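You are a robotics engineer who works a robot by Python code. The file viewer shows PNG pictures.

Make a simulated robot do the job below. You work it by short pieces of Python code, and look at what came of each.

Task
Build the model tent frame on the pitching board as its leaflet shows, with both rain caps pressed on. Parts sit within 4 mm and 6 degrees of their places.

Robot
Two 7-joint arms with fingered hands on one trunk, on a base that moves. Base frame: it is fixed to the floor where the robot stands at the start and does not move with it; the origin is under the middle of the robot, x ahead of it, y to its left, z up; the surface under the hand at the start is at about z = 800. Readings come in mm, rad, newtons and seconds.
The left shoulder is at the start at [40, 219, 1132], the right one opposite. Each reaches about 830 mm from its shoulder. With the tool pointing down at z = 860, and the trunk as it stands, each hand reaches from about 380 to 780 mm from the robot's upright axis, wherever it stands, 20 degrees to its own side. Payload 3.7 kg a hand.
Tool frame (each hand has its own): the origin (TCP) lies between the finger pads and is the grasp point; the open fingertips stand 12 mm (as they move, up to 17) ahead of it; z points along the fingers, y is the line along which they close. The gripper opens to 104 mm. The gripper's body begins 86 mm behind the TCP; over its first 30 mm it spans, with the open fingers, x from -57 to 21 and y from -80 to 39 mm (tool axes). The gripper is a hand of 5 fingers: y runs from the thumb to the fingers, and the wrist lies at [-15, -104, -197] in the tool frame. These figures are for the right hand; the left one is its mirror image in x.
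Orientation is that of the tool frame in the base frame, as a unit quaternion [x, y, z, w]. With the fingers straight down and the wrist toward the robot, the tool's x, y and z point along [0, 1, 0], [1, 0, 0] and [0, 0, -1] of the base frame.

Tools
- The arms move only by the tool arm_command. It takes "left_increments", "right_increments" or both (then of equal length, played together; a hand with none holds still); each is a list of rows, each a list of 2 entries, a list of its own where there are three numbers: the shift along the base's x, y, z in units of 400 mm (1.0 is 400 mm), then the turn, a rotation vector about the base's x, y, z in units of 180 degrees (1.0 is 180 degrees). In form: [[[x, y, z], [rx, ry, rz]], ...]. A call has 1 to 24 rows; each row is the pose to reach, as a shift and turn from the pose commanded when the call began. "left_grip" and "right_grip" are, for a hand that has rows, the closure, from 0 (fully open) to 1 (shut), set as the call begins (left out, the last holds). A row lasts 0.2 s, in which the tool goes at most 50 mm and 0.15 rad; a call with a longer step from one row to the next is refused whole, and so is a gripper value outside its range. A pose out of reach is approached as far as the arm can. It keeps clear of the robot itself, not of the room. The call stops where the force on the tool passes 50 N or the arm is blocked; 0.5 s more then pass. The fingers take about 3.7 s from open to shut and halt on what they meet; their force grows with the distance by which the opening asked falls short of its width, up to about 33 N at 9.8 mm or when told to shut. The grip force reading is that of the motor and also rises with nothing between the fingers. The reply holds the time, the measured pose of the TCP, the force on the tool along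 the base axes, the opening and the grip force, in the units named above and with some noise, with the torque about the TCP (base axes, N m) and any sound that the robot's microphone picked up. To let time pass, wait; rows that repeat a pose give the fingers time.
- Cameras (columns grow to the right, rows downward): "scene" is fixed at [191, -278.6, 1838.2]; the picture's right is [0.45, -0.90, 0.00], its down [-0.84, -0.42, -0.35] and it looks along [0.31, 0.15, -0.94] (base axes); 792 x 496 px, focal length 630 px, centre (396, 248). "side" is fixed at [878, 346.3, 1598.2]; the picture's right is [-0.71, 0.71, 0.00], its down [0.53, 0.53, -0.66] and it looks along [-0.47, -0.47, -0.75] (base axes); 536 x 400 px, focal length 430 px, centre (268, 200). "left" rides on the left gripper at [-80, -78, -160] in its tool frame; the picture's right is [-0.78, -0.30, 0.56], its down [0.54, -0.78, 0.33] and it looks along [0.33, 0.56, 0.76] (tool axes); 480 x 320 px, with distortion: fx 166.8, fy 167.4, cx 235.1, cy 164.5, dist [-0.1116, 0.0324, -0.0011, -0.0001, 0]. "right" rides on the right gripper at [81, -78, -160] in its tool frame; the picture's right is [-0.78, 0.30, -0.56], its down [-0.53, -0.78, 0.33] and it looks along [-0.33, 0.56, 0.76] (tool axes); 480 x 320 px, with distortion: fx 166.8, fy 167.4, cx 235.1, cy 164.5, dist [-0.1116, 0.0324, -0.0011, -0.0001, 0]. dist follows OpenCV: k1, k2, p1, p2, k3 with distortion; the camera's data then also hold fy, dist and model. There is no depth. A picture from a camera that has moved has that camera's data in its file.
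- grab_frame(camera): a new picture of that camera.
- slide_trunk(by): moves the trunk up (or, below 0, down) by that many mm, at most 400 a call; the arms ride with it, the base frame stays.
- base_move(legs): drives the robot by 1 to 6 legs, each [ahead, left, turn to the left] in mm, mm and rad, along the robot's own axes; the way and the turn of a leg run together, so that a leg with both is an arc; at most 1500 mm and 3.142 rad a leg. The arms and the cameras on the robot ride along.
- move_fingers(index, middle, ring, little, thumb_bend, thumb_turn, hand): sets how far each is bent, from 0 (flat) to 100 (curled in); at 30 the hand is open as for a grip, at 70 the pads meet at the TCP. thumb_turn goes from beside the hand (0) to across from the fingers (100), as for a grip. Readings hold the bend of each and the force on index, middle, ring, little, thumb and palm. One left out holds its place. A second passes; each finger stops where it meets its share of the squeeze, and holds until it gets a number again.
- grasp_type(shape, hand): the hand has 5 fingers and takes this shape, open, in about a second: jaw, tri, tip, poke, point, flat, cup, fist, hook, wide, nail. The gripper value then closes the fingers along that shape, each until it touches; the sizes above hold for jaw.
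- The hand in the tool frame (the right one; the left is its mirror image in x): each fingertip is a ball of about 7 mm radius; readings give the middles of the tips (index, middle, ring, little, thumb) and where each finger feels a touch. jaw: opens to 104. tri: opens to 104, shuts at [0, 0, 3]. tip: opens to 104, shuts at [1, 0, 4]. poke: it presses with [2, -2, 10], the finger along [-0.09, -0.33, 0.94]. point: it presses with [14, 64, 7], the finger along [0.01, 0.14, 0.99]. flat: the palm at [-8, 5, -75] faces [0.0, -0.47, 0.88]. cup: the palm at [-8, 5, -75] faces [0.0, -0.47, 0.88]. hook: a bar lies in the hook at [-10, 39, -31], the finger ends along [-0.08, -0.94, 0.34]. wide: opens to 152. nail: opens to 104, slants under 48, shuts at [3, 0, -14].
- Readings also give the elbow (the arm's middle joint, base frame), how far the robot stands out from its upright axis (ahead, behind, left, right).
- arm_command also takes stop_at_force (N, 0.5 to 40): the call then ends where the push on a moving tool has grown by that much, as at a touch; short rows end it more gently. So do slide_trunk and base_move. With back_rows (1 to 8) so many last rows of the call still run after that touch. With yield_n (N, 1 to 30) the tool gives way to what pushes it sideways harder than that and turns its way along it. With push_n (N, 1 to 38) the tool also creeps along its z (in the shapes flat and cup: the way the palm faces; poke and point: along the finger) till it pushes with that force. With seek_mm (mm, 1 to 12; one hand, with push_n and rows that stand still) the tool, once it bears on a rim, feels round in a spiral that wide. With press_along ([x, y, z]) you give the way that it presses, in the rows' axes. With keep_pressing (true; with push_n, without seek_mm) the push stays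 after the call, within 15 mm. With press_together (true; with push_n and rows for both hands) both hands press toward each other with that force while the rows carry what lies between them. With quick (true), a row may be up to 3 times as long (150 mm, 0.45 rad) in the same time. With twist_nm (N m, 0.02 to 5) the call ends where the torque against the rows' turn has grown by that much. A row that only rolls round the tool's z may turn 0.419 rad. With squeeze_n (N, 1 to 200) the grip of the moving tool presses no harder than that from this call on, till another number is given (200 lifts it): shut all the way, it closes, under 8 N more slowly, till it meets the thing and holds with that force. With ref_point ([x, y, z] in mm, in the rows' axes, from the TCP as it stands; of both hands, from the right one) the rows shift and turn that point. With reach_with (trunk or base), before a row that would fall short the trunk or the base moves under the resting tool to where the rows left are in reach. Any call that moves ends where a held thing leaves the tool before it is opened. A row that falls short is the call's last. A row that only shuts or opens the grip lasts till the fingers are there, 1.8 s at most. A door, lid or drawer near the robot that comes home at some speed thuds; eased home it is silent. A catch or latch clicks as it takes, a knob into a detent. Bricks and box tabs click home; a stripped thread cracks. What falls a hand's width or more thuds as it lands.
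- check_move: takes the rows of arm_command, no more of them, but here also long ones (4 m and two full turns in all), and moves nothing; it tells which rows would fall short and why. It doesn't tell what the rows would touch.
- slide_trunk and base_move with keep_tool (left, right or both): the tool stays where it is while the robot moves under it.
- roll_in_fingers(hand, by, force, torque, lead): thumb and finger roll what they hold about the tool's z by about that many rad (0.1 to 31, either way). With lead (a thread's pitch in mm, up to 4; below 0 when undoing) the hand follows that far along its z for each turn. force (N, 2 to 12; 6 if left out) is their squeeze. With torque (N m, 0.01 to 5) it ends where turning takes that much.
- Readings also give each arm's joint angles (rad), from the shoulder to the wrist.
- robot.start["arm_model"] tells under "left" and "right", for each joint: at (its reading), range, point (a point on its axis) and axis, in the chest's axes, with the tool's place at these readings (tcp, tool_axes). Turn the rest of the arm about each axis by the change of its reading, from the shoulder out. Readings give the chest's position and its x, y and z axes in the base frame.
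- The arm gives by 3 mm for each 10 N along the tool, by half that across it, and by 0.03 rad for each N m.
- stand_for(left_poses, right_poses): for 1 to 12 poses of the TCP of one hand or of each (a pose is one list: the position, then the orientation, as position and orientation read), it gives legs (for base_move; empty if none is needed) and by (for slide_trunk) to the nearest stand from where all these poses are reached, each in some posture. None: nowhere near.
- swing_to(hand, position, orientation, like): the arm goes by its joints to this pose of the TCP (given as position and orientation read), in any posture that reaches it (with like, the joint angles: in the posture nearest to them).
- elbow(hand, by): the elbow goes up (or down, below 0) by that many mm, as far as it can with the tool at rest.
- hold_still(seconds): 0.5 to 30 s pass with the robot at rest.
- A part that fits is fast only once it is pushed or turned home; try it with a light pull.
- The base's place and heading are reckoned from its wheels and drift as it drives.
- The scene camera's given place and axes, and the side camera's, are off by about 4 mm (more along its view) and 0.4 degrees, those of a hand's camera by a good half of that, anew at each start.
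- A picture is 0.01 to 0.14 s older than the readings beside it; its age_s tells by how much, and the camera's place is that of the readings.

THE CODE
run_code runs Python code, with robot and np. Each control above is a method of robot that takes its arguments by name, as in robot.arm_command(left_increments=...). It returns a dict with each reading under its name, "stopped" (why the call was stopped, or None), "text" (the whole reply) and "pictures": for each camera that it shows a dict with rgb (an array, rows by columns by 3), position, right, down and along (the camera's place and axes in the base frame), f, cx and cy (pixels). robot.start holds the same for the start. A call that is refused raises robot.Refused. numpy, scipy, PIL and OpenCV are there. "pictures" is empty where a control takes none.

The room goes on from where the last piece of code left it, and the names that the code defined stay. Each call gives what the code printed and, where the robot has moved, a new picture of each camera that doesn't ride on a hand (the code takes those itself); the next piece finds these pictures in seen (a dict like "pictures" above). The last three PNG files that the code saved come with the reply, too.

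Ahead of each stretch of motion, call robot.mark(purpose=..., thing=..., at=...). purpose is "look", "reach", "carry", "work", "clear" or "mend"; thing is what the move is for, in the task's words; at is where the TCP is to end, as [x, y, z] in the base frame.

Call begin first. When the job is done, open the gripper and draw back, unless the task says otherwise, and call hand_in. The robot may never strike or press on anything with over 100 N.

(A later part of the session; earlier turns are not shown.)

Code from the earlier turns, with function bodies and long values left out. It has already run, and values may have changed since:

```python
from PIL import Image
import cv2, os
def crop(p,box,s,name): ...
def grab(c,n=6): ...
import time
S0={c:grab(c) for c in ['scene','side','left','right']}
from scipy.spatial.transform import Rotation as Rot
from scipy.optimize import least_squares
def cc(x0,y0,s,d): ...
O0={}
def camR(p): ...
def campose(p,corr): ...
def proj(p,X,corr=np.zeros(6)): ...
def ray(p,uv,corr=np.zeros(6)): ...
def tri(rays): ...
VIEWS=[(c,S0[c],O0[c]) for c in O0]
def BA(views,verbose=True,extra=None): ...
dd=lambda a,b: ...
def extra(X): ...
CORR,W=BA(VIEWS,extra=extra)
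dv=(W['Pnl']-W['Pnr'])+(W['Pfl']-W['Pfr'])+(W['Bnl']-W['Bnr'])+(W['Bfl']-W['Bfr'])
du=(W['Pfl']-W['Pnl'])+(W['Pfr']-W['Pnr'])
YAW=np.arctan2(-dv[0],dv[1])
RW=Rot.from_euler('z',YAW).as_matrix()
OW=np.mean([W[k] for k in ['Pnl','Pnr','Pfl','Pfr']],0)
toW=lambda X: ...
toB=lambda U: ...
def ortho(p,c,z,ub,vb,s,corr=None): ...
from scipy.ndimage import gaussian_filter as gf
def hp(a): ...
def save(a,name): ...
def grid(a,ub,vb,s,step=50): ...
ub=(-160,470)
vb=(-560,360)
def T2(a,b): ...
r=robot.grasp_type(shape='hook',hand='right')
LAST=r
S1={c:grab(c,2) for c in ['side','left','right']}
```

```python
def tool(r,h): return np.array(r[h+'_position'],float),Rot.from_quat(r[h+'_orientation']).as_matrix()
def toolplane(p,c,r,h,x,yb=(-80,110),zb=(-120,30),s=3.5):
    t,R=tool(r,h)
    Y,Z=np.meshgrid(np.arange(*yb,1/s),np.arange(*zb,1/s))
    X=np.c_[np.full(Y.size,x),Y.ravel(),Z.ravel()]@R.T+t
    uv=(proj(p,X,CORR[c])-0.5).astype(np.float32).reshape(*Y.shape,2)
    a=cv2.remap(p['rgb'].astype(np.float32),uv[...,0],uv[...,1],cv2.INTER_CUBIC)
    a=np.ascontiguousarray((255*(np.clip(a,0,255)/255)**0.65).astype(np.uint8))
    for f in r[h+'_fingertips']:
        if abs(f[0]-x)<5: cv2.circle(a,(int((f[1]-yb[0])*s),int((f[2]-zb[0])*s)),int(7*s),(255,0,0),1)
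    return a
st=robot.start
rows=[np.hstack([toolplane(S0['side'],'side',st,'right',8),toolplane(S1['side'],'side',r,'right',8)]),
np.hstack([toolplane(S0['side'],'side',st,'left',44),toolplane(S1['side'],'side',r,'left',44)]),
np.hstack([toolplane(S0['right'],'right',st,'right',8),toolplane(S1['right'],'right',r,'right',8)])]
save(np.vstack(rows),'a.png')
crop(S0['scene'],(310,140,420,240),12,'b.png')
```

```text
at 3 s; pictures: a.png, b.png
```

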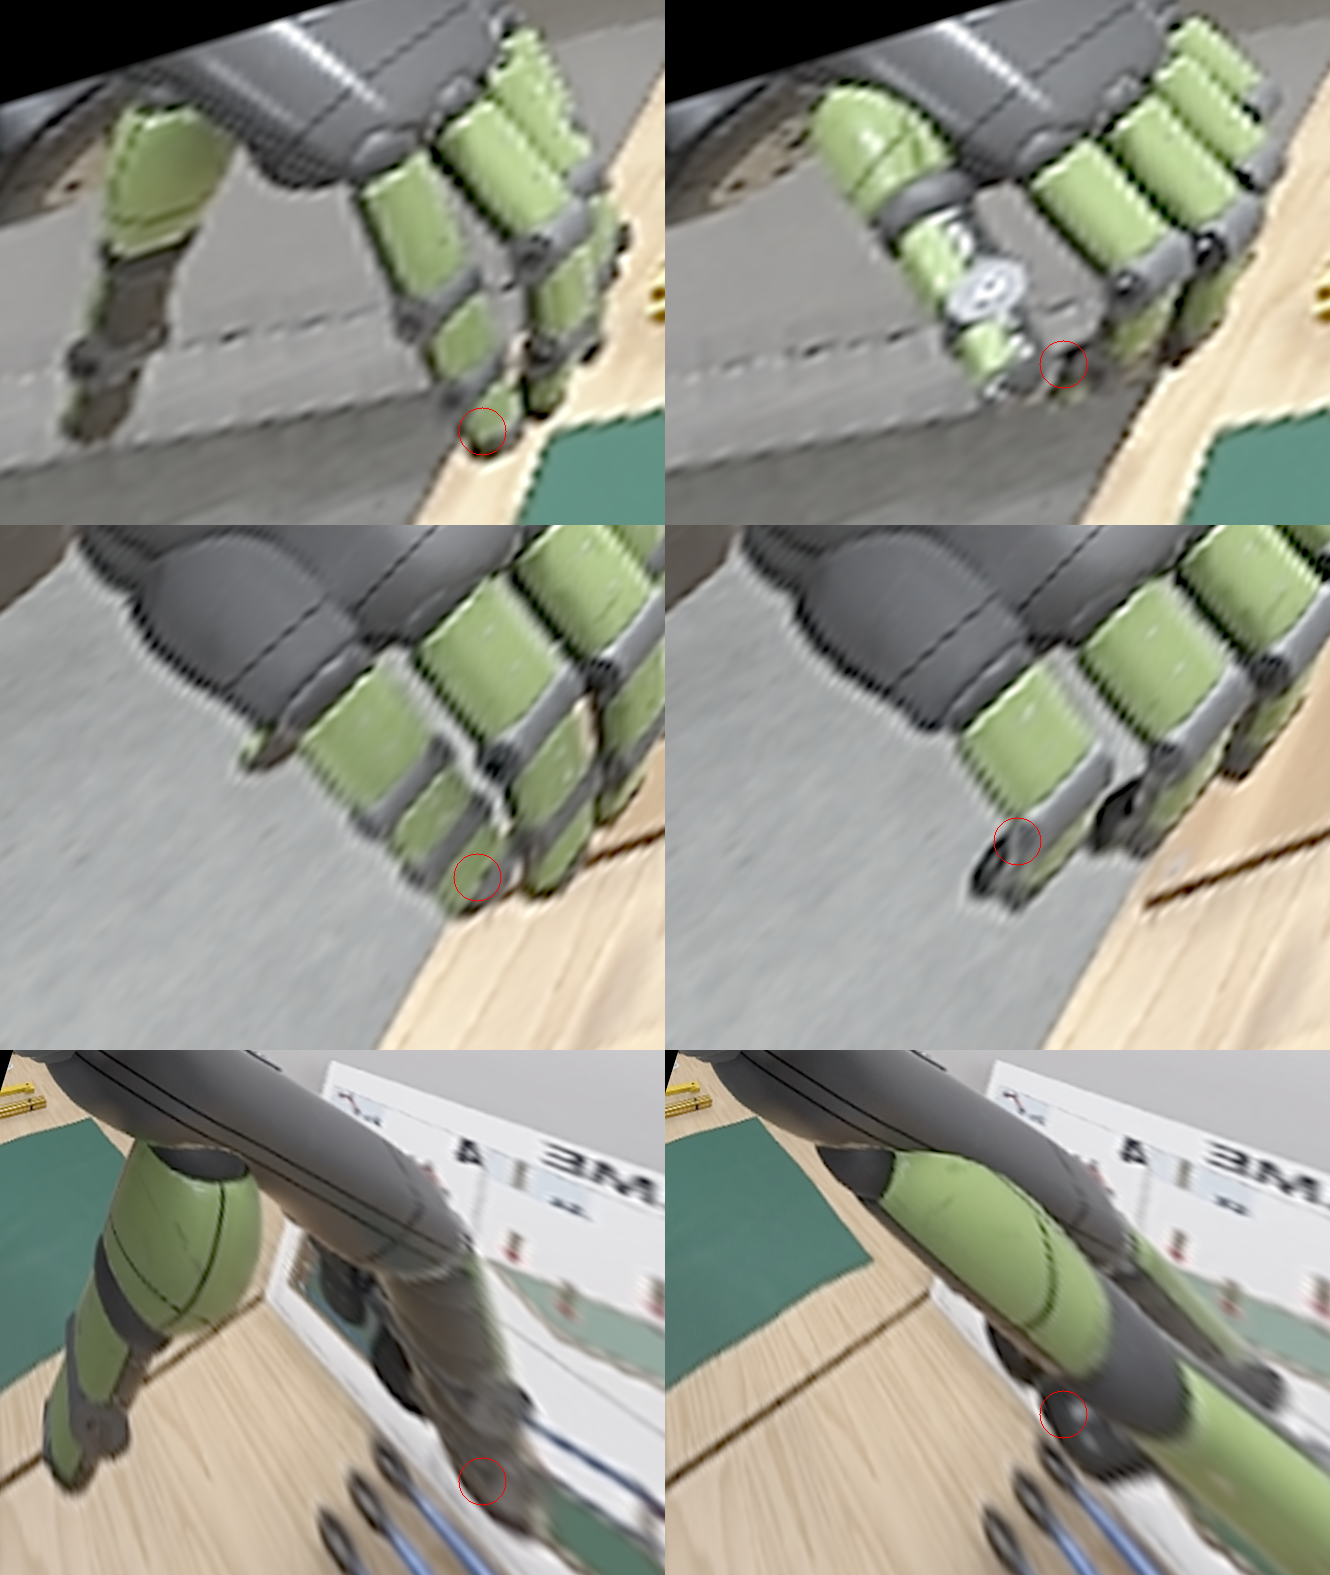

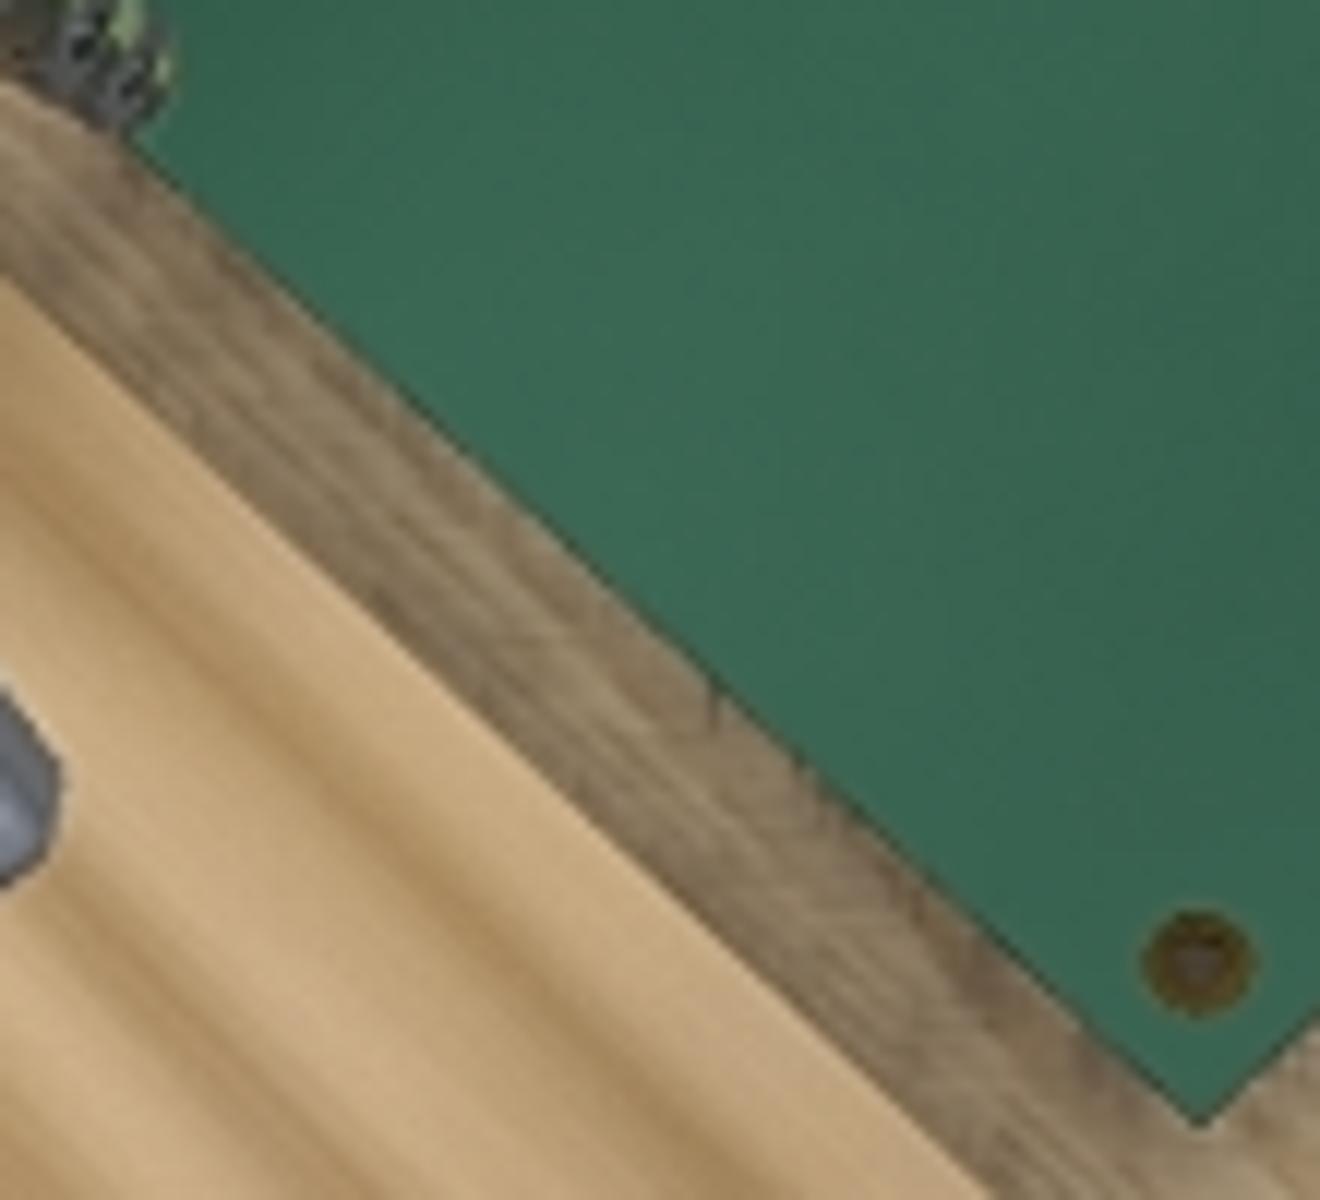

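```python
AM=robot.start['arm_model']
def fk(h,q):
    m=AM[h]; R=np.eye(3); t=np.zeros(3); pts=[]
    for i in range(7):
        p=np.array(m['point'][i]); pts.append(R@p+t)
        Ri=Rot.from_rotvec(np.array(m['axis'][i])/np.linalg.norm(m['axis'][i])*(q[i]-m['at'][i])).as_matrix()
        t=R@(p-Ri@p)+t; R=R@Ri
    return R@np.array(m['tcp'])+t, R@np.array(m['tool_axes']).T, np.array(pts)
for e in (0.035,0.3,0.6,0.9,2.3,2.51):
    q=np.array(AM['right']['at']); q[3]=e; _,_,pts=fk('right',q); print(e,np.linalg.norm(pts[5]-pts[1]))
def ik(h,pw,Rw,stand,q0=None):
    # pose in work frame; stand=(u,v,heading deg,chest z)
    Rs=Rot.from_euler('z',stand[2],degrees=True).as_matrix()
    p=(np.array(pw)-[stand[0],stand[1],stand[3]])@Rs; R=Rs.T@Rw
    rg=np.array(AM[h]['range']); q0=np.array(AM[h]['at']) if q0 is None else q0
    def f(q):
        a,B,_=fk(h,q); return np.r_[a-p,200*Rot.from_matrix(R.T@B).as_rotvec(),0.3*((q-rg.mean(1))/(rg[:,1]-rg[:,0])*2)**3]
    s=least_squares(f,np.clip(q0,rg[:,0]+.03,rg[:,1]-.03),bounds=(rg[:,0]+.02,rg[:,1]-.02),max_nfev=60)
    return s.x,np.linalg.norm(s.fun[:6])
R0=np.array([[0,1,0],[1,0,0],[0,0,-1.]]).T
def rz(d): return Rot.from_euler('z',d,degrees=True).as_matrix()
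def rx(d): return Rot.from_euler('x',d,degrees=True).as_matrix()
def ry(d): return Rot.from_euler('y',d,degrees=True).as_matrix()
def trayR(h,th,rho):
    s=1 if h=='left' else -1
    return ry(-rho)@rx(-s*th)@rz(90*s)@R0
for h in('left','right'): print(h,trayR(h,27,10).T)
for stand in [(-388,-100,0,1132),(-388,-150,5,1132),(-388,-187,0,1100),(-388,-40,0,1100)]:
    print(stand)
    for h,v in(('left',155),('right',-115)):
        for u,z in((240,807),(10,830)):
            q,e=ik(h,[u,v,z],trayR(h,27,10),stand); _,_,pts=fk(h,q); print('  ',h,u,q,round(e,1),np.linalg.norm(pts[5]-pts[1]).round())
def poseB(pw,Rw): return list(toB(pw))+list(Rot.from_matrix(RW@Rw).as_quat())
print(robot.stand_for(left_poses=[poseB([240,155,807],trayR('left',27,10)),poseB([10,135,830],trayR('left',27,10))],right_poses=[poseB([240,-115,807],trayR('right',27,10)),poseB([10,-135,830],trayR('right',27,10))])['text'])
```

```text
0.035 610.6072633101537
0.3 609.1460161501717
0.6 594.6342251203861
0.9 566.7918639157698
2.3 286.59403916745123
2.51 228.68984648882966
left [[-0.98  0.   -0.17]
 [ 0.08  0.89 -0.45]
 [ 0.15 -0.45 -0.88]]
right [[ 0.98  0.    0.17]
 [ 0.08 -0.89 -0.45]
 [ 0.15  0.45 -0.88]]
(-388, -100, 0, 1132)
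   left 240 [ 1.29  0.56 -1.41  1.05  1.12 -1.4   2.11] 0.0 547.0
   left 10 [ 1.1   1.11 -1.34  2.18  1.06 -1.6   2.64] 0.0 319.0
   right 240 [ 1.24 -0.04 -1.21  0.73  0.83 -1.54  2.3 ] 0.0 584.0
   right 10 [ 1.01  0.31 -1.27  1.94  0.9  -1.99  2.98] 4.1 379.0
(-388, -150, 5, 1132)
   left 240 [ 1.3   0.46 -1.37  0.86  1.11 -1.36  1.93] 0.0 571.0
   left 10 [ 1.15  1.11 -1.37  2.08  1.08 -1.53  2.46] 0.0 345.0
   right 240 [ 1.22 -0.05 -1.14  0.72  0.76 -1.58  2.36] 0.0 585.0
   right 10 [ 0.98  0.27 -1.22  1.88  0.87 -1.99  2.98] 17.1 393.0
(-388, -187, 0, 1100)
   left 240 [ 1.36  0.69 -1.42  1.01  1.2  -1.39  1.92] 0.0 554.0
   left 10 [ 1.17  1.36 -1.32  2.13  1.18 -1.5   2.37] 0.0 332.0
   right 240 [ 1.43 -0.38 -1.57  0.24  1.24 -1.41  2.24] 3.5 610.0
   right 10 [ 1.12  0.05 -1.28  1.71  0.96 -1.99  2.98] 17.9 431.0
(-388, -40, 0, 1100)
   left 240 [ 1.38  0.47 -1.47  1.09  1.17 -1.47  2.23] 0.0 542.0
   left 10 [ 1.19  0.92 -1.33  2.2   1.13 -1.76  2.8 ] 0.0 312.0
   right 240 [ 1.18  0.12 -1.    0.95  0.71 -1.69  2.22] 0.0 561.0
   right 10 [ 1.1   0.5  -1.24  2.08  1.04 -1.99  2.98] 0.9 343.0
legs: [[225.0, -75.0, 0.0]]
by: 0.0
at 3 s; pictures: scene, side
```

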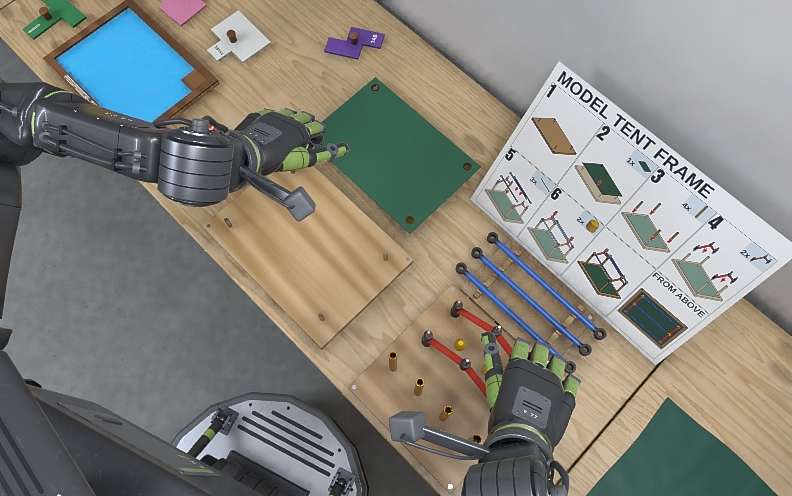

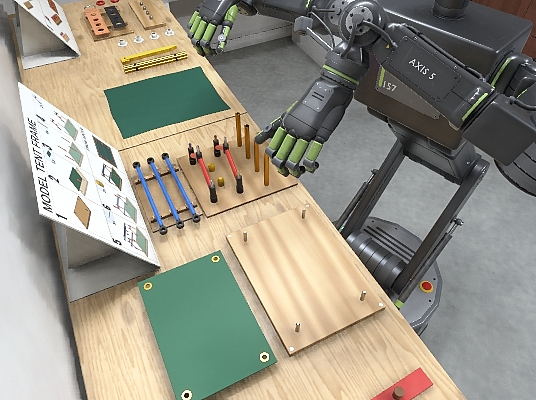

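```python
def row(h,p,R,r=None):
    t0,R0_=tool(r or LAST,h)
    return [list((np.asarray(p)-t0)/400),list(Rot.from_matrix(R@R0_.T).as_rotvec()/np.pi)]
def virt(pw,Rw,stand):
    Rs=rz(stand[2]); x,y,hd=LAST['robot x, y, heading']; Rb=rz(np.degrees(hd))
    return Rb@((np.array(pw)-[stand[0],stand[1],stand[3]-LAST['chest position'][2]])@Rs)+[x,y,0], Rb@Rs.T@Rw
for stand in [(-388,10,0,1132),(-388,10,0,1190)]:
  for th,rho in [(27,10),(30,16)]:
    print(stand,th,rho)
    rows={}
    for h,v in(('left',155),('right',-115)):
        rows[h]=[]
        for u,dv,z in((200,0,900),(240,0,807),(240,0,870),(10,-20,870),(10,-20,822)):
            rows[h].append(row(h,*virt([u,v+dv,z],trayR(h,th,rho),stand)))
            if z<830:
                q,e=ik(h,[u,v+dv,z],trayR(h,th,rho),stand); _,_,pts=fk(h,q); print('  ',h,u,q,round(e,1),np.linalg.norm(pts[5]-pts[1]).round())
    print(robot.check_move(left_increments=rows['left'],right_increments=rows['right'])['text'])
```

```text
(-388, 10, 0, 1132) 27 10
   left 240 [ 1.31  0.34 -1.45  1.02  1.1  -1.45  2.29] 0.0 552.0
   left 10 [ 1.08  0.68 -1.35  2.12  0.99 -1.82  2.92] 0.0 335.0
   right 240 [ 1.06  0.19 -0.86  1.    0.58 -1.67  2.11] 0.0 555.0
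   right 10 [ 0.93  0.72 -1.18  2.14  0.92 -1.88  2.81] 0.0 329.0
every row is in reach
left fingertips at the last pose, as now bent (base frame): [[404.0, 166.0, 823.0], [387.0, 166.0, 813.0], [369.0, 163.0, 818.0], [348.0, 160.0, 831.0], [443.0, 189.0, 846.0]]
right fingertips at the last pose, as now bent (base frame): [[405.0, -180.0, 822.0], [389.0, -181.0, 811.0], [370.0, -179.0, 813.0], [348.0, -177.0, 827.0], [442.0, -207.0, 845.0]]
(-388, 10, 0, 1132) 30 16
   left 240 [ 1.18  0.41 -1.26  1.17  0.91 -1.44  2.31] 0.0 531.0
   left 10 [ 0.96  0.72 -1.26  2.2   0.83 -1.8   2.9 ] 0.0 313.0
   right 240 [ 0.95  0.23 -0.76  1.15  0.49 -1.63  2.12] 0.0 533.0
   right 10 [ 0.71  0.71 -0.98  2.22  0.72 -1.89  2.72] 0.0 308.0
every row is in reach
left fingertips at the last pose, as now bent (base frame): [[405.0, 165.0, 822.0], [388.0, 165.0, 810.0], [370.0, 163.0, 813.0], [348.0, 161.0, 825.0], [441.0, 190.0, 848.0]]
right fingertips at the last pose, as now bent (base frame): [[406.0, -179.0, 821.0], [391.0, -180.0, 808.0], [372.0, -179.0, 808.0], [349.0, -178.0, 820.0], [440.0, -208.0, 846.0]]
(-388, 10, 0, 1190) 27 10
   left 240 [ 1.17  0.28 -1.33  0.9   0.95 -1.39  2.23] 0.0 567.0
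   left 10 [ 0.86  0.65 -1.27  2.03  0.78 -1.78  2.83] 0.0 355.0
   right 240 [ 0.95  0.11 -0.72  0.88  0.4  -1.56  2.03] 0.0 569.0
   right 10 [ 0.55  0.59 -0.89  2.06  0.58 -1.93  2.56] 0.0 350.0
every row is in reach
left fingertips at the last pose, as now bent (base frame): [[404.0, 166.0, 765.0], [387.0, 166.0, 755.0], [369.0, 163.0, 760.0], [348.0, 160.0, 773.0], [443.0, 189.0, 788.0]]
right fingertips at the last pose, as now bent (base frame): [[405.0, -180.0, 764.0], [389.0, -181.0, 753.0], [370.0, -179.0, 755.0], [348.0, -177.0, 769.0], [442.0, -207.0, 787.0]]
(-388, 10, 0, 1190) 30 16
   left 240 [ 1.07  0.36 -1.21  1.06  0.81 -1.35  2.27] 0.0 546.0
   left 10 [ 0.62  0.64 -1.06  2.11  0.56 -1.79  2.71] 0.0 336.0
   right 240 [ 0.83  0.13 -0.6   1.05  0.29 -1.52  2.01] 0.0 549.0
   right 10 [ 0.38  0.56 -0.74  2.13  0.41 -1.87  2.45] 0.0 331.0
every row is in reach
left fingertips at the last pose, as now bent (base frame): [[405.0, 165.0, 764.0], [388.0, 165.0, 752.0], [370.0, 163.0, 755.0], [348.0, 161.0, 767.0], [441.0, 190.0, 790.0]]
right fingertips at the last pose, as now bent (base frame): [[406.0, -179.0, 763.0], [391.0, -180.0, 750.0], [372.0, -179.0, 750.0], [349.0, -178.0, 762.0], [440.0, -208.0, 788.0]]
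at 3 s; pictures: scene, side
```

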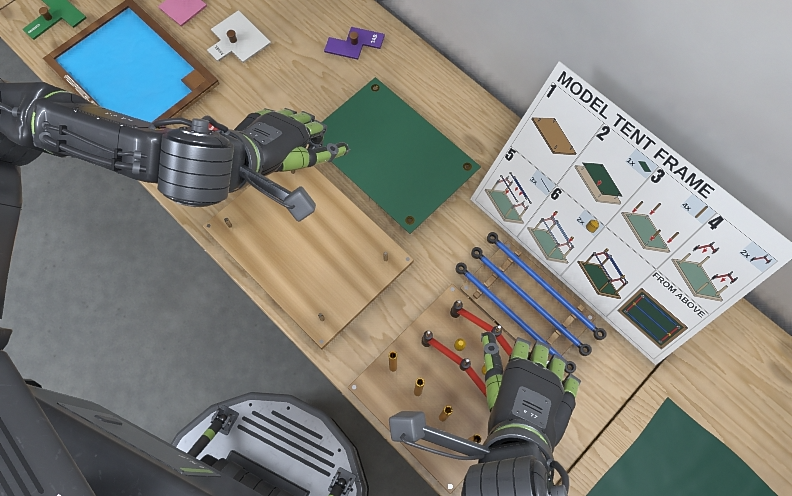

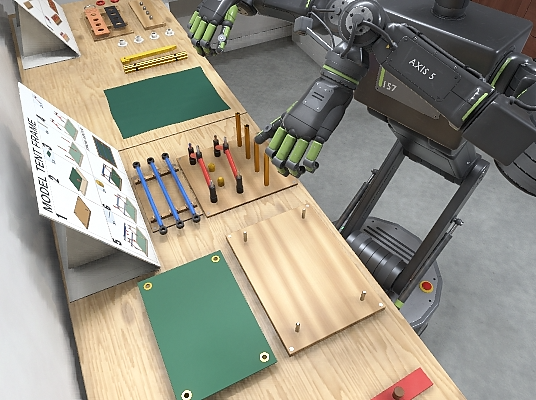

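```python
def do(fn,**k):
    global LAST
    LAST=getattr(robot,fn)(**k)
    if LAST.get('stopped'): print('STOPPED:',LAST['stopped'])
    for l in LAST['text'].split('\n'):
        if not any(l.startswith(s) for s in('time_s','left_','right_','trunk','robot x','stands out','chest')): print('>>',l)
    return LAST
robot.mark(purpose='reach',thing='groundsheet',at=toB([240,175,810]).tolist())
do('base_move',legs=[[71,188,float(YAW)]])
for h in('left','right'):
    do('move_fingers',index=73,middle=73,ring=73,little=55,thumb_bend=30,thumb_turn=97,hand=h)
print(LAST['text'])
S2={c:grab(c,3) for c in ['side','left','right']}
crop(S2['left'],(0,0,480,320),3,'b.png'); crop(S2['right'],(0,0,480,320),3,'c.png')
save(np.hstack([toolplane(S2['side'],'side',LAST,'right',6),toolplane(S2['right'],'right',LAST,'right',6)]),'a.png')
```

```text
time_s: 9.5
left_position: [539.3, 34.8, 1108.5]
left_orientation: [0.812, 0.584, 0.0, -0.001]
left_force: [0.1, -0.1, 0.4]
left_mean force: [-0.04, 0.21, 0.02]
left_ft_torque: [-0.01, 0.0, 0.0]
left_opening: 45.1
left_finger_force: 0.0
left_shape: fingers
left_bend: [73.0, 73.0, 73.0, 54.0, 30.0, 95.0]
left_finger forces: [0.0, 0.0, 0.0, 0.1, 0.0, 0.1]
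left_fingertips: [[-4.7, -0.2, -0.1], [11.0, 1.7, -2.5], [27.0, 1.1, -5.2], [52.8, 27.3, -11.8], [-4.0, -60.0, 2.1]]
left_joint angles: [1.859, 0.34, -1.316, 1.81, 1.271, -1.77, 1.396]
left_elbow: [513.8, 357.6, 1224.0]
right_position: [290.9, -260.3, 1106.8]
right_orientation: [0.811, 0.585, 0.0, 0.0]
right_force: [1.3, 0.1, 0.4]
right_mean force: [-0.11, 0.02, 0.07]
right_ft_torque: [0.01, 0.0, 0.0]
right_opening: 47.9
right_finger_force: 0.1
right_shape: fingers
right_bend: [75.0, 73.0, 73.0, 61.0, 35.0, 78.0]
right_finger forces: [0.1, 0.0, 0.0, 0.1, 0.0, 0.0]
right_fingertips: [[4.9, -4.3, -3.0], [-9.9, 1.4, -1.4], [-27.1, 0.2, -6.1], [-49.5, 19.6, -14.1], [30.7, -60.6, -2.0]]
right_joint angles: [0.574, 1.422, 0.291, 2.314, 1.611, -1.833, 0.721]
right_elbow: [5.2, -357.3, 1109.0]
trunk travel left (down, up): [-369.0, 102.0]
robot x, y, heading: [100.8, 169.1, -0.319]
stands out: [508.0, 363.0, 368.0, 607.0]
chest position: [100.4, 169.1, 1131.2]
chest axes: [[0.9483, -0.3175, -0.0011], [0.3175, 0.9483, 0.0016], [0.0005, -0.0018, 1.0]]
at 9 s; pictures: scene, side, b.png, c.png, a.png
```

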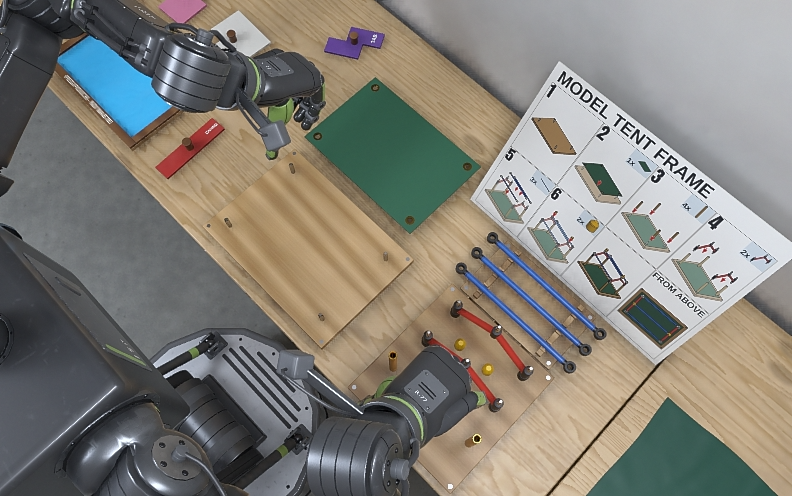

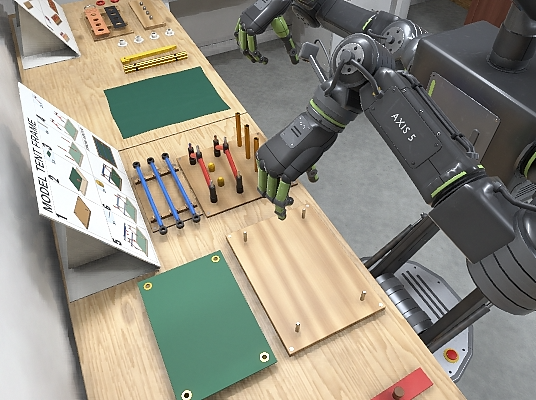

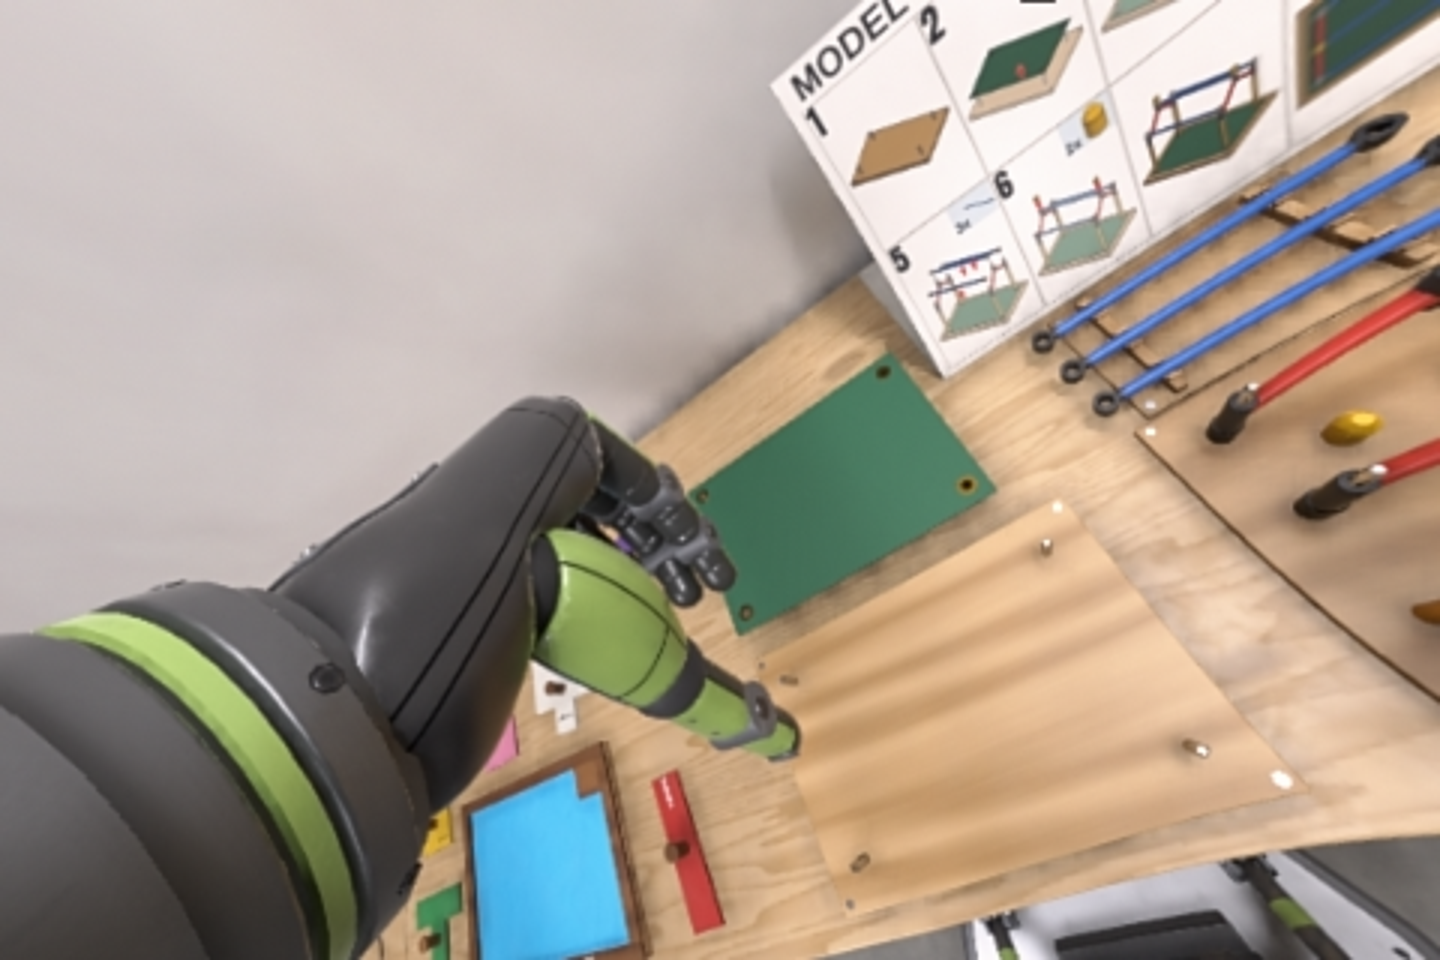

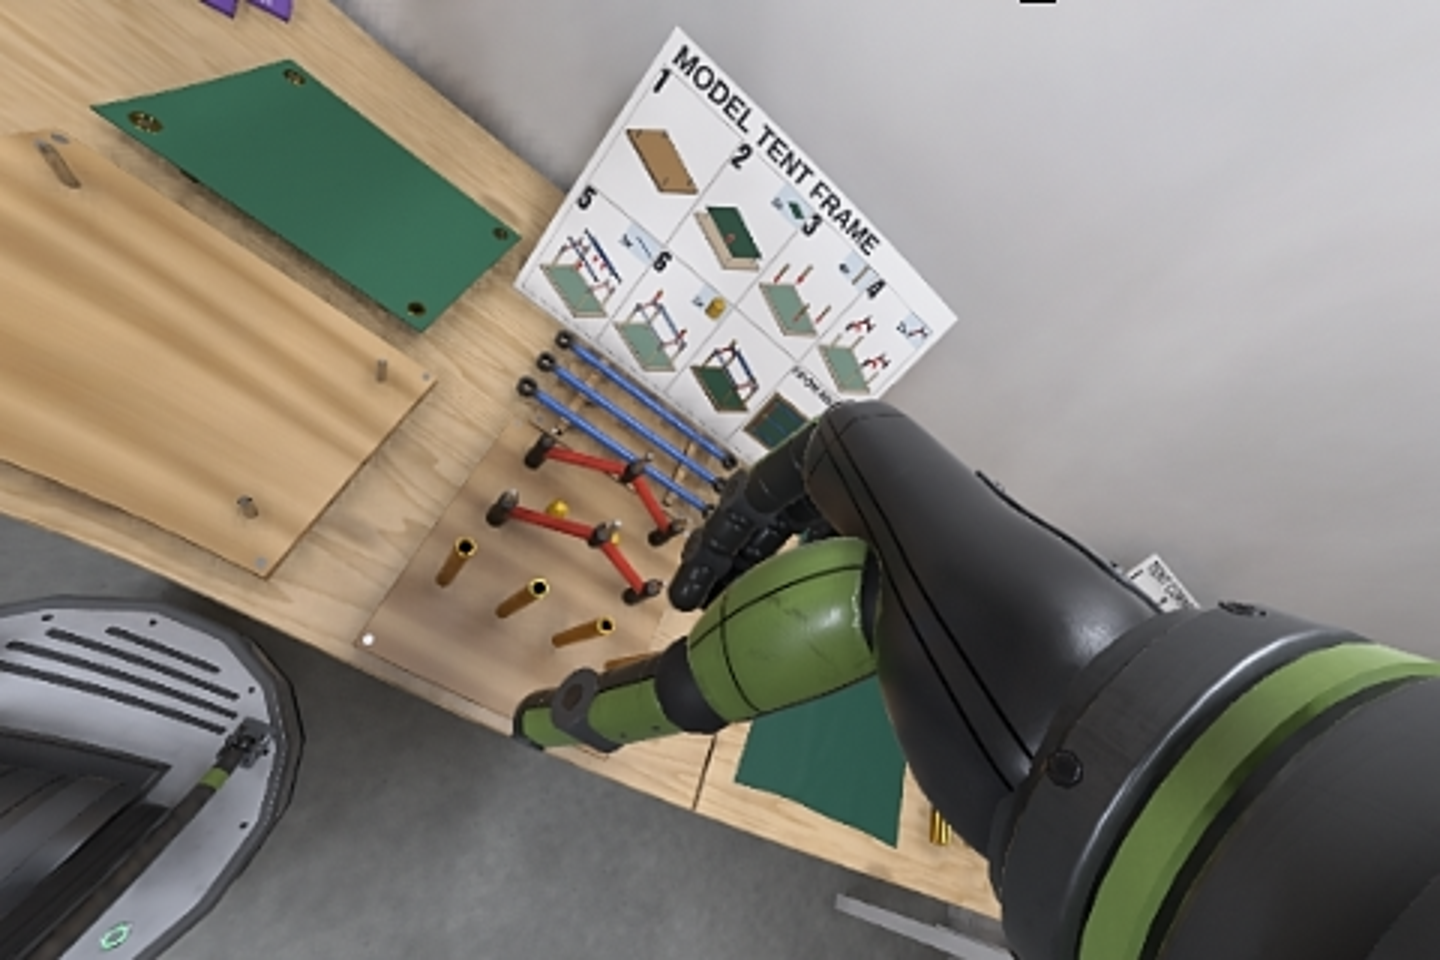

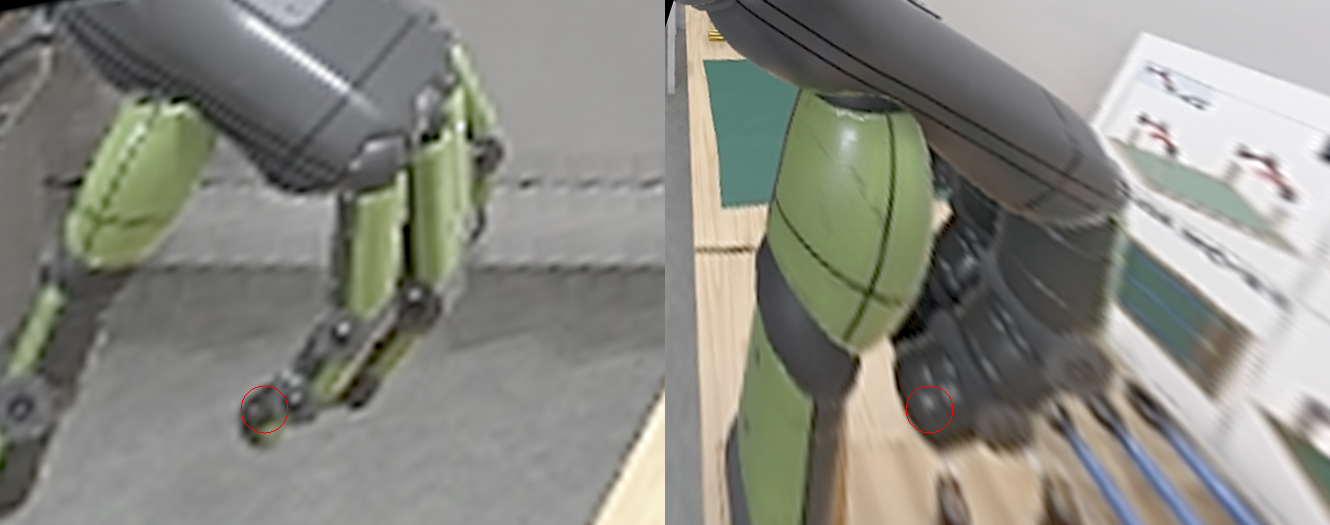

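```python
from scipy.sparse import lil_matrix
OFF={0:np.zeros(3),1:np.zeros(3)}; STAND=1
def odo(s):  # reported base frame -> true work frame: X_w = A@X + b
    o=OFF[s] if not isinstance(s,np.ndarray) else s
    A=Rot.from_euler('z',o[2]).as_matrix()@RW.T; return A,-A@OW+[o[0],o[1],0]
def toolW(h,r=None,s=None):
    t,R=tool(r or LAST,h); A,b=odo(STAND if s is None else s); return A@t+b,A@R
class View:
    def __init__(s,c,p,stand=None,r=None):
        s.c=c; s.p=p; s.stand=(STAND if stand is None else stand) if c in('left','right') else 0; s.d=np.zeros(6); s.obs={}; s.R0=camR(p); s.t0=np.array(p['position'],float); s.r=r or LAST
        s.rgb=p['rgb'].astype(np.float32)
    def pose(s,corr=None,off=None,d=None):
        k=(CORR[s.c] if corr is None else corr)+(s.d if d is None else d)
        A,b=odo(s.stand if off is None else off)
        return A@(s.t0+s.R0@k[:3])+b, A@s.R0@Rot.from_rotvec(k[3:]).as_matrix()
    def proj(s,X,pose=None):
        t,R=pose or s.pose(); p=s.p; Y=(np.atleast_2d(X)-t)@R
        z=np.maximum(Y[:,2],1e-3); x=Y[:,0]/z; y=Y[:,1]/z
        if 'dist' in p:
            k1,k2,p1,p2,k3=p['dist']; r2=x*x+y*y; g=1+k1*r2+k2*r2*r2
            o=np.c_[p['f']*(x*g+2*p1*x*y+p2*(r2+2*x*x))+p['cx'],p['fy']*(y*g+p1*(r2+2*y*y)+2*p2*x*y)+p['cy']]
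        else: o=np.c_[p['f']*x+p['cx'],p['f']*y+p['cy']]
        return o if np.ndim(X)>1 else o[0]
    def ray(s,uv):
        t,R=s.pose(); p=s.p
        if 'dist' in p:
            K=np.array([[p['f'],0,p['cx']],[0,p['fy'],p['cy']],[0,0,1]])
            xy=cv2.undistortPointsIter(np.array(uv,float).reshape(1,1,2),K,np.array(p['dist']),None,None,(3,200,1e-12)).ravel()
        else: xy=(np.array(uv)-[p['cx'],p['cy']])/p['f']
        d=R@np.r_[xy,1]; return t,d/np.linalg.norm(d)
    def onz(s,uv,z):
        t,d=s.ray(uv); return t+d*(z-t[2])/d[2]
    def patch(s,X,e1,e2,hw,sc,hh=None):
        hh=hh or hw
        a=np.arange(-int(hw*sc),int(hw*sc)+1)/sc; b=np.arange(-int(hh*sc),int(hh*sc)+1)/sc; A,B=np.meshgrid(a,b)
        uv=(s.proj(np.asarray(X)+A.reshape(-1,1)*e1+B.reshape(-1,1)*e2)-0.5).clip(-1e4,1e4).astype(np.float32).reshape(*A.shape,2)
        Hh,Ww=s.rgb.shape[:2]; ok=uv[...,0].min()>0 and uv[...,1].min()>0 and uv[...,0].max()<Ww-1 and uv[...,1].max()<Hh-1
        return cv2.remap(s.rgb,uv[...,0],uv[...,1],cv2.INTER_CUBIC),ok
VS=[]
for c in ['scene','side','left','right']:
    v=View(c,S0[c],0,robot.start); v.obs=dict(O0[c]); VS.append(v)
PT={k:toW(v) for k,v in W.items()}
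REF=View('scene',grab('scene',3)); VS.append(REF)
EU=np.array([1.,0,0]);EV=np.array([0,1.,0]);EZ=np.array([0,0,1.])
LM={}
a=np.array([267.31,-145.84,805.48]);b=np.array([421.38,-145.67,1062.25]);c_=np.array([259.07,-562.65,807.52])
e1=(c_-a)/np.linalg.norm(c_-a); e2=(b-a)-e1*((b-a)@e1); e2/=np.linalg.norm(e2)
for i,x in enumerate(range(45,400,52)):
    for j,y in enumerate((50,105,160,215,265)): LM[f'lf{i}{j}']=(e1,e2,22,1); PT[f'lf{i}{j}']=a+x*e1+y*e2
for i,(u,v) in enumerate([(u,-192) for u in(-95,-50,-5,40,85,130)]+[(175,-165),(225,-165)]+[(u,200) for u in(-95,-50,-5,40)]+[(u,245) for u in(-95,-45)]+[(375,v) for v in(-55,-5,45,95,145)]+[(u,-510) for u in(-90,-40,10,60,110)]):
    LM[f'tb{i}']=(EU,EV,22,1); PT[f'tb{i}']=np.array([u,v,799.7])
for k in ['Bnl','Bnr','Bfl','Bfr','Tnl','Tnr','Tfl','Tfr']: LM[k]=(EU,EV,6.5,0)
for k in LM:
    if LM[k][3]: REF.obs[k]=REF.proj(PT[k])
def peak(m):
    y,x=np.unravel_index(np.argmax(m),m.shape)
    if x in(0,m.shape[1]-1) or y in(0,m.shape[0]-1): return None
    g=np.array([m[y,x+1]-m[y,x-1],m[y+1,x]-m[y-1,x]])/2
    Hs=np.array([[m[y,x+1]+m[y,x-1]-2*m[y,x],0],[0,m[y+1,x]+m[y-1,x]-2*m[y,x]]]); Hs[0,1]=Hs[1,0]=(m[y+1,x+1]+m[y-1,x-1]-m[y+1,x-1]-m[y-1,x+1])/4
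    if np.linalg.eigvalsh(Hs).max()>-1e-5: return None
    d=-np.linalg.solve(Hs,g)
    if abs(d).max()>1.5: return None
    return np.array([x,y])+d-(np.array(m.shape[::-1])-1)/2,m[y,x],np.linalg.eigvalsh(-Hs)
def match(v,rad=4,thr=0.75):
    out={}
    for k,(e1,e2,hw,tex) in LM.items():
        X=PT[k]
        if tex:
            sc=1; t,d=REF.ray(REF.obs[k]); n=np.cross(e1,e2); X=t+d*((X-t)@n)/(d@n)
            A,ok=v.patch(X,e1,e2,hw+rad,sc)
            if not ok: continue
            B,_=REF.patch(X,e1,e2,hw+rad,sc); f=lambda a:gf(a.mean(2),1.2)-gf(a.mean(2),6)
            m=cv2.matchTemplate(f(A),f(B)[rad:-rad,rad:-rad],cv2.TM_CCOEFF_NORMED)
        else:
            sc=2; A,ok=v.patch(X,e1,e2,hw+min(rad,3),sc)
            if not ok: continue
            g=np.arange(-13,14)/2; T=gf((np.hypot(*np.meshgrid(g,g))<3.7).astype(np.float32),2)
            ms=[cv2.matchTemplate(np.ascontiguousarray(a_),T,cv2.TM_CCOEFF_NORMED) for a_ in(A[...,2],-A[...,0],A[...,2]-A[...,0])]
            m=max(ms,key=lambda m:m.max())
        pk=peak(m)
        if pk is None or pk[1]<(thr if tex else 0.85) or (tex and pk[2][0]<0.012): continue
        out[k]=v.proj(X+pk[0][0]/sc*e1+pk[0][1]/sc*e2)
    return out
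CAMS=['scene','side','left','right']; SC6=np.array([1,1,1,1e-3,1e-3,1e-3])
def BA2(verbose=True):
    cnt={}
    for v in VS:
        for k in v.obs: cnt.setdefault(k,set()).add(id(v) if v.c in('left','right') else v.c)
    names=sorted(k for k in cnt if len(cnt[k])>1); ix={k:i for i,k in enumerate(names)}
    for k in names:
        if k not in PT: PT[k]=tri([v.ray(v.obs[k]) for v in VS if k in v.obs])
    ns=len(OFF); nv=len(VS); o1=24; o2=o1+3*ns; o3=o2+6*nv
    KS=[[k for k in v.obs if k in ix] for v in VS]; ID=[np.array([ix[k] for k in ks],int) for ks in KS]; UV=[np.array([v.obs[k] for k in ks]).reshape(-1,2) for v,ks in zip(VS,KS)]
    def un(x): return x[:24].reshape(4,6)*SC6,x[o1:o2].reshape(ns,3)*[1,1,1e-3],x[o2:o3].reshape(nv,6)*SC6,x[o3:].reshape(-1,3)
    pg=[ix[k] for k in('Pnl','Pnr','Pfl','Pfr')]; PG=np.array([[-75,120],[-75,-120],[75,120],[75,-120]])
    bg=[ix[k] for k in('Bnl','Bnr','Bfl','Bfr')]; BG=np.array([[-102,147],[-102,-147],[102,147],[102,-147]])
    tb=[ix[k] for k in names if k.startswith('tb')]
    def res(x,only=False):
        C,Of,D,X=un(x); r=[]
        for j,v in enumerate(VS): r.append((v.proj(X[ID[j]],v.pose(C[CAMS.index(v.c)],Of[v.stand],D[j]))-UV[j]).ravel()/0.2)
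        if only: return r
        r.append((C/np.array([[3,3,6,.005,.005,.005]]*2+[[1.7,1.7,3,.004,.004,.003]]*2)).ravel())
        r.append((Of/[30,30,.05]).ravel())
        r.append((D/np.array([[.01,.01,.01,1e-5,1e-5,1e-5] if v.c in('scene','side') else [.2,.2,.2,.0008,.0008,.0008] for v in VS])).ravel())
        r+= [extra(dict(zip(names,X))),(X[pg,:2]-PG).ravel()/0.2,(X[bg,:2]-BG).ravel()/0.3,(X[tb,2]-X[tb,2].mean())/0.1]
        return np.concatenate(r)
    x0=np.r_[(np.array([CORR[c] for c in CAMS])/SC6).ravel(),(np.array([OFF[s] for s in range(ns)])/[1,1,1e-3]).ravel(),(np.array([v.d for v in VS])/SC6).ravel(),np.array([PT[k] for k in names]).ravel()]
    x=x0.copy()
    exi=[ix[k] for k in names if k[0] in 'PEBTLR' or k.startswith('tb')]
    for it in range(7):
        r=res(x); J=np.zeros((len(r),len(x)))
        for i in list(range(o3))+[o3+3*i+a for i in exi for a in range(3)]:
            y=x.copy(); y[i]+=1e-3; J[:,i]=(res(y)-r)/1e-3
        rest=np.array([i for i in range(len(names)) if i not in exi]); idr=np.repeat(np.concatenate(ID),2); msk=np.where(np.isin(idr,rest))[0]
        for a in range(3):
            y=x.copy(); y[o3+3*rest+a]+=1e-3; dr=(res(y)-r)/1e-3; J[msk,o3+3*idr[msk]+a]=dr[msk]
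        w=np.ones(len(r)); n=len(idr); w[:n]=1/np.sqrt(1+(r[:n]/(2 if it>1 else 10))**2)
        dx=np.linalg.solve((J*w[:,None]).T@(J*w[:,None])+1e-6*np.eye(len(x)),-(J*w[:,None]).T@(r*w)); x+=dx
        if it>2 and abs(dx[:o3]).max()<0.02: break
    sd=np.sqrt(np.diag(np.linalg.inv((J*w[:,None]).T@(J*w[:,None])+1e-6*np.eye(len(x)))))
    C,Of,D,X=un(x)
    for i,c in enumerate(CAMS): CORR[c]=C[i]
    for s in range(ns): OFF[s]=Of[s]
    for v,d in zip(VS,D): v.d=d
    PT.update(dict(zip(names,X)))
    if verbose:
        for i,c in enumerate(CAMS): print(c,C[i]/SC6,'sd',sd[6*i:6*i+3])
        print('off',(Of/[1,1,1e-3]).round(2).tolist(),'sd',sd[o2-3:o2],'table',X[tb,2].mean().round(2),'peg',PT['Pnl'][2].round(2))
        for v,r in list(zip(VS,res(x,True)))[-verbose if verbose>1 else 0:]: print(v.c,v.stand,len(r)//2,'med',np.round(np.median(abs(r))*.2*1.48,2),v.d/SC6)
for v in VS[1:4]: v.obs={**match(v),**v.obs}
V2={c:View(c,S2[c]) for c in S2}
for c in('left','right'): V2[c].obs=match(V2[c],14); V2[c].obs={k:o for k,o in V2[c].obs.items() if LM[k][3]}; VS.append(V2[c])
t=time.time(); BA2(); print(time.time()-t)
for v in VS[1:4]+VS[5:]: v.obs.update(match(v))
BA2()
```

```text
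scene [-3.69 -2.9  -8.33  0.59  0.9   2.05] sd [1.39 1.39 1.6 ]
side [ 0.06 -1.7  -2.2   0.26 -0.39  2.84] sd [1.76 1.59 1.36]
left [ 1.57  0.74 -1.72 -1.79  2.61  1.26] sd [1.21 1.15 1.56]
right [ 0.14 -0.88  4.38  3.84 -0.98 -1.07] sd [1.2  1.17 1.58]
off [[-0.2, -0.02, 0.25], [-1.21, 4.59, 1.83]] sd [1.39 1.24 2.1 ] table 799.8 peg 844.22
scene 0 32 med 0.09 [-0.  0.  0.  0. -0.  0.]
side 0 72 med 0.06 [ 0. -0. -0.  0. -0.  0.]
left 0 41 med 0.09 [-0.15 -0.07  0.04  0.28 -1.11 -0.59]
right 0 67 med 0.07 [ 0.05  0.15 -0.03 -0.99  0.54 -0.47]
scene 0 47 med 0.03 [ 0. -0. -0. -0.  0. -0.]
left 1 16 med 0.04 [ 0.17  0.08 -0.05 -0.35  1.21  0.67]
right 1 36 med 0.05 [-0.05 -0.16  0.05  1.14 -0.58  0.4 ]
0.4761953353881836
scene [-3.83 -2.69 -8.45  0.81  0.99  1.89] sd [1.38 1.37 1.6 ]
side [ 0.12 -1.22 -2.31  0.79 -0.44  2.85] sd [1.73 1.56 1.33]
left [ 1.54  0.63 -1.95 -2.05  2.41  1.34] sd [1.21 1.14 1.54]
right [ 0.17 -0.81  4.35  4.04 -1.13 -0.82] sd [1.19 1.16 1.58]
off [[-0.11, -0.01, 0.22], [-1.08, 4.56, 1.85]] sd [1.36 1.2  2.02] table 799.87 peg 844.33
scene 0 32 med 0.07 [-0.  0.  0. -0. -0.  0.]
side 0 80 med 0.05 [ 0. -0. -0.  0. -0.  0.]
left 0 41 med 0.09 [-0.14 -0.07  0.06  0.35 -1.2  -0.57]
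right 0 68 med 0.07 [ 0.05  0.16 -0.03 -0.97  0.56 -0.53]
scene 0 47 med 0.04 [ 0. -0. -0.  0.  0. -0.]
left 1 25 med 0.04 [ 0.16  0.08 -0.07 -0.43  1.29  0.67]
right 1 43 med 0.05 [-0.05 -0.17  0.05  1.14 -0.6   0.47]
at 9 s; pictures: none, as the robot has not moved
```

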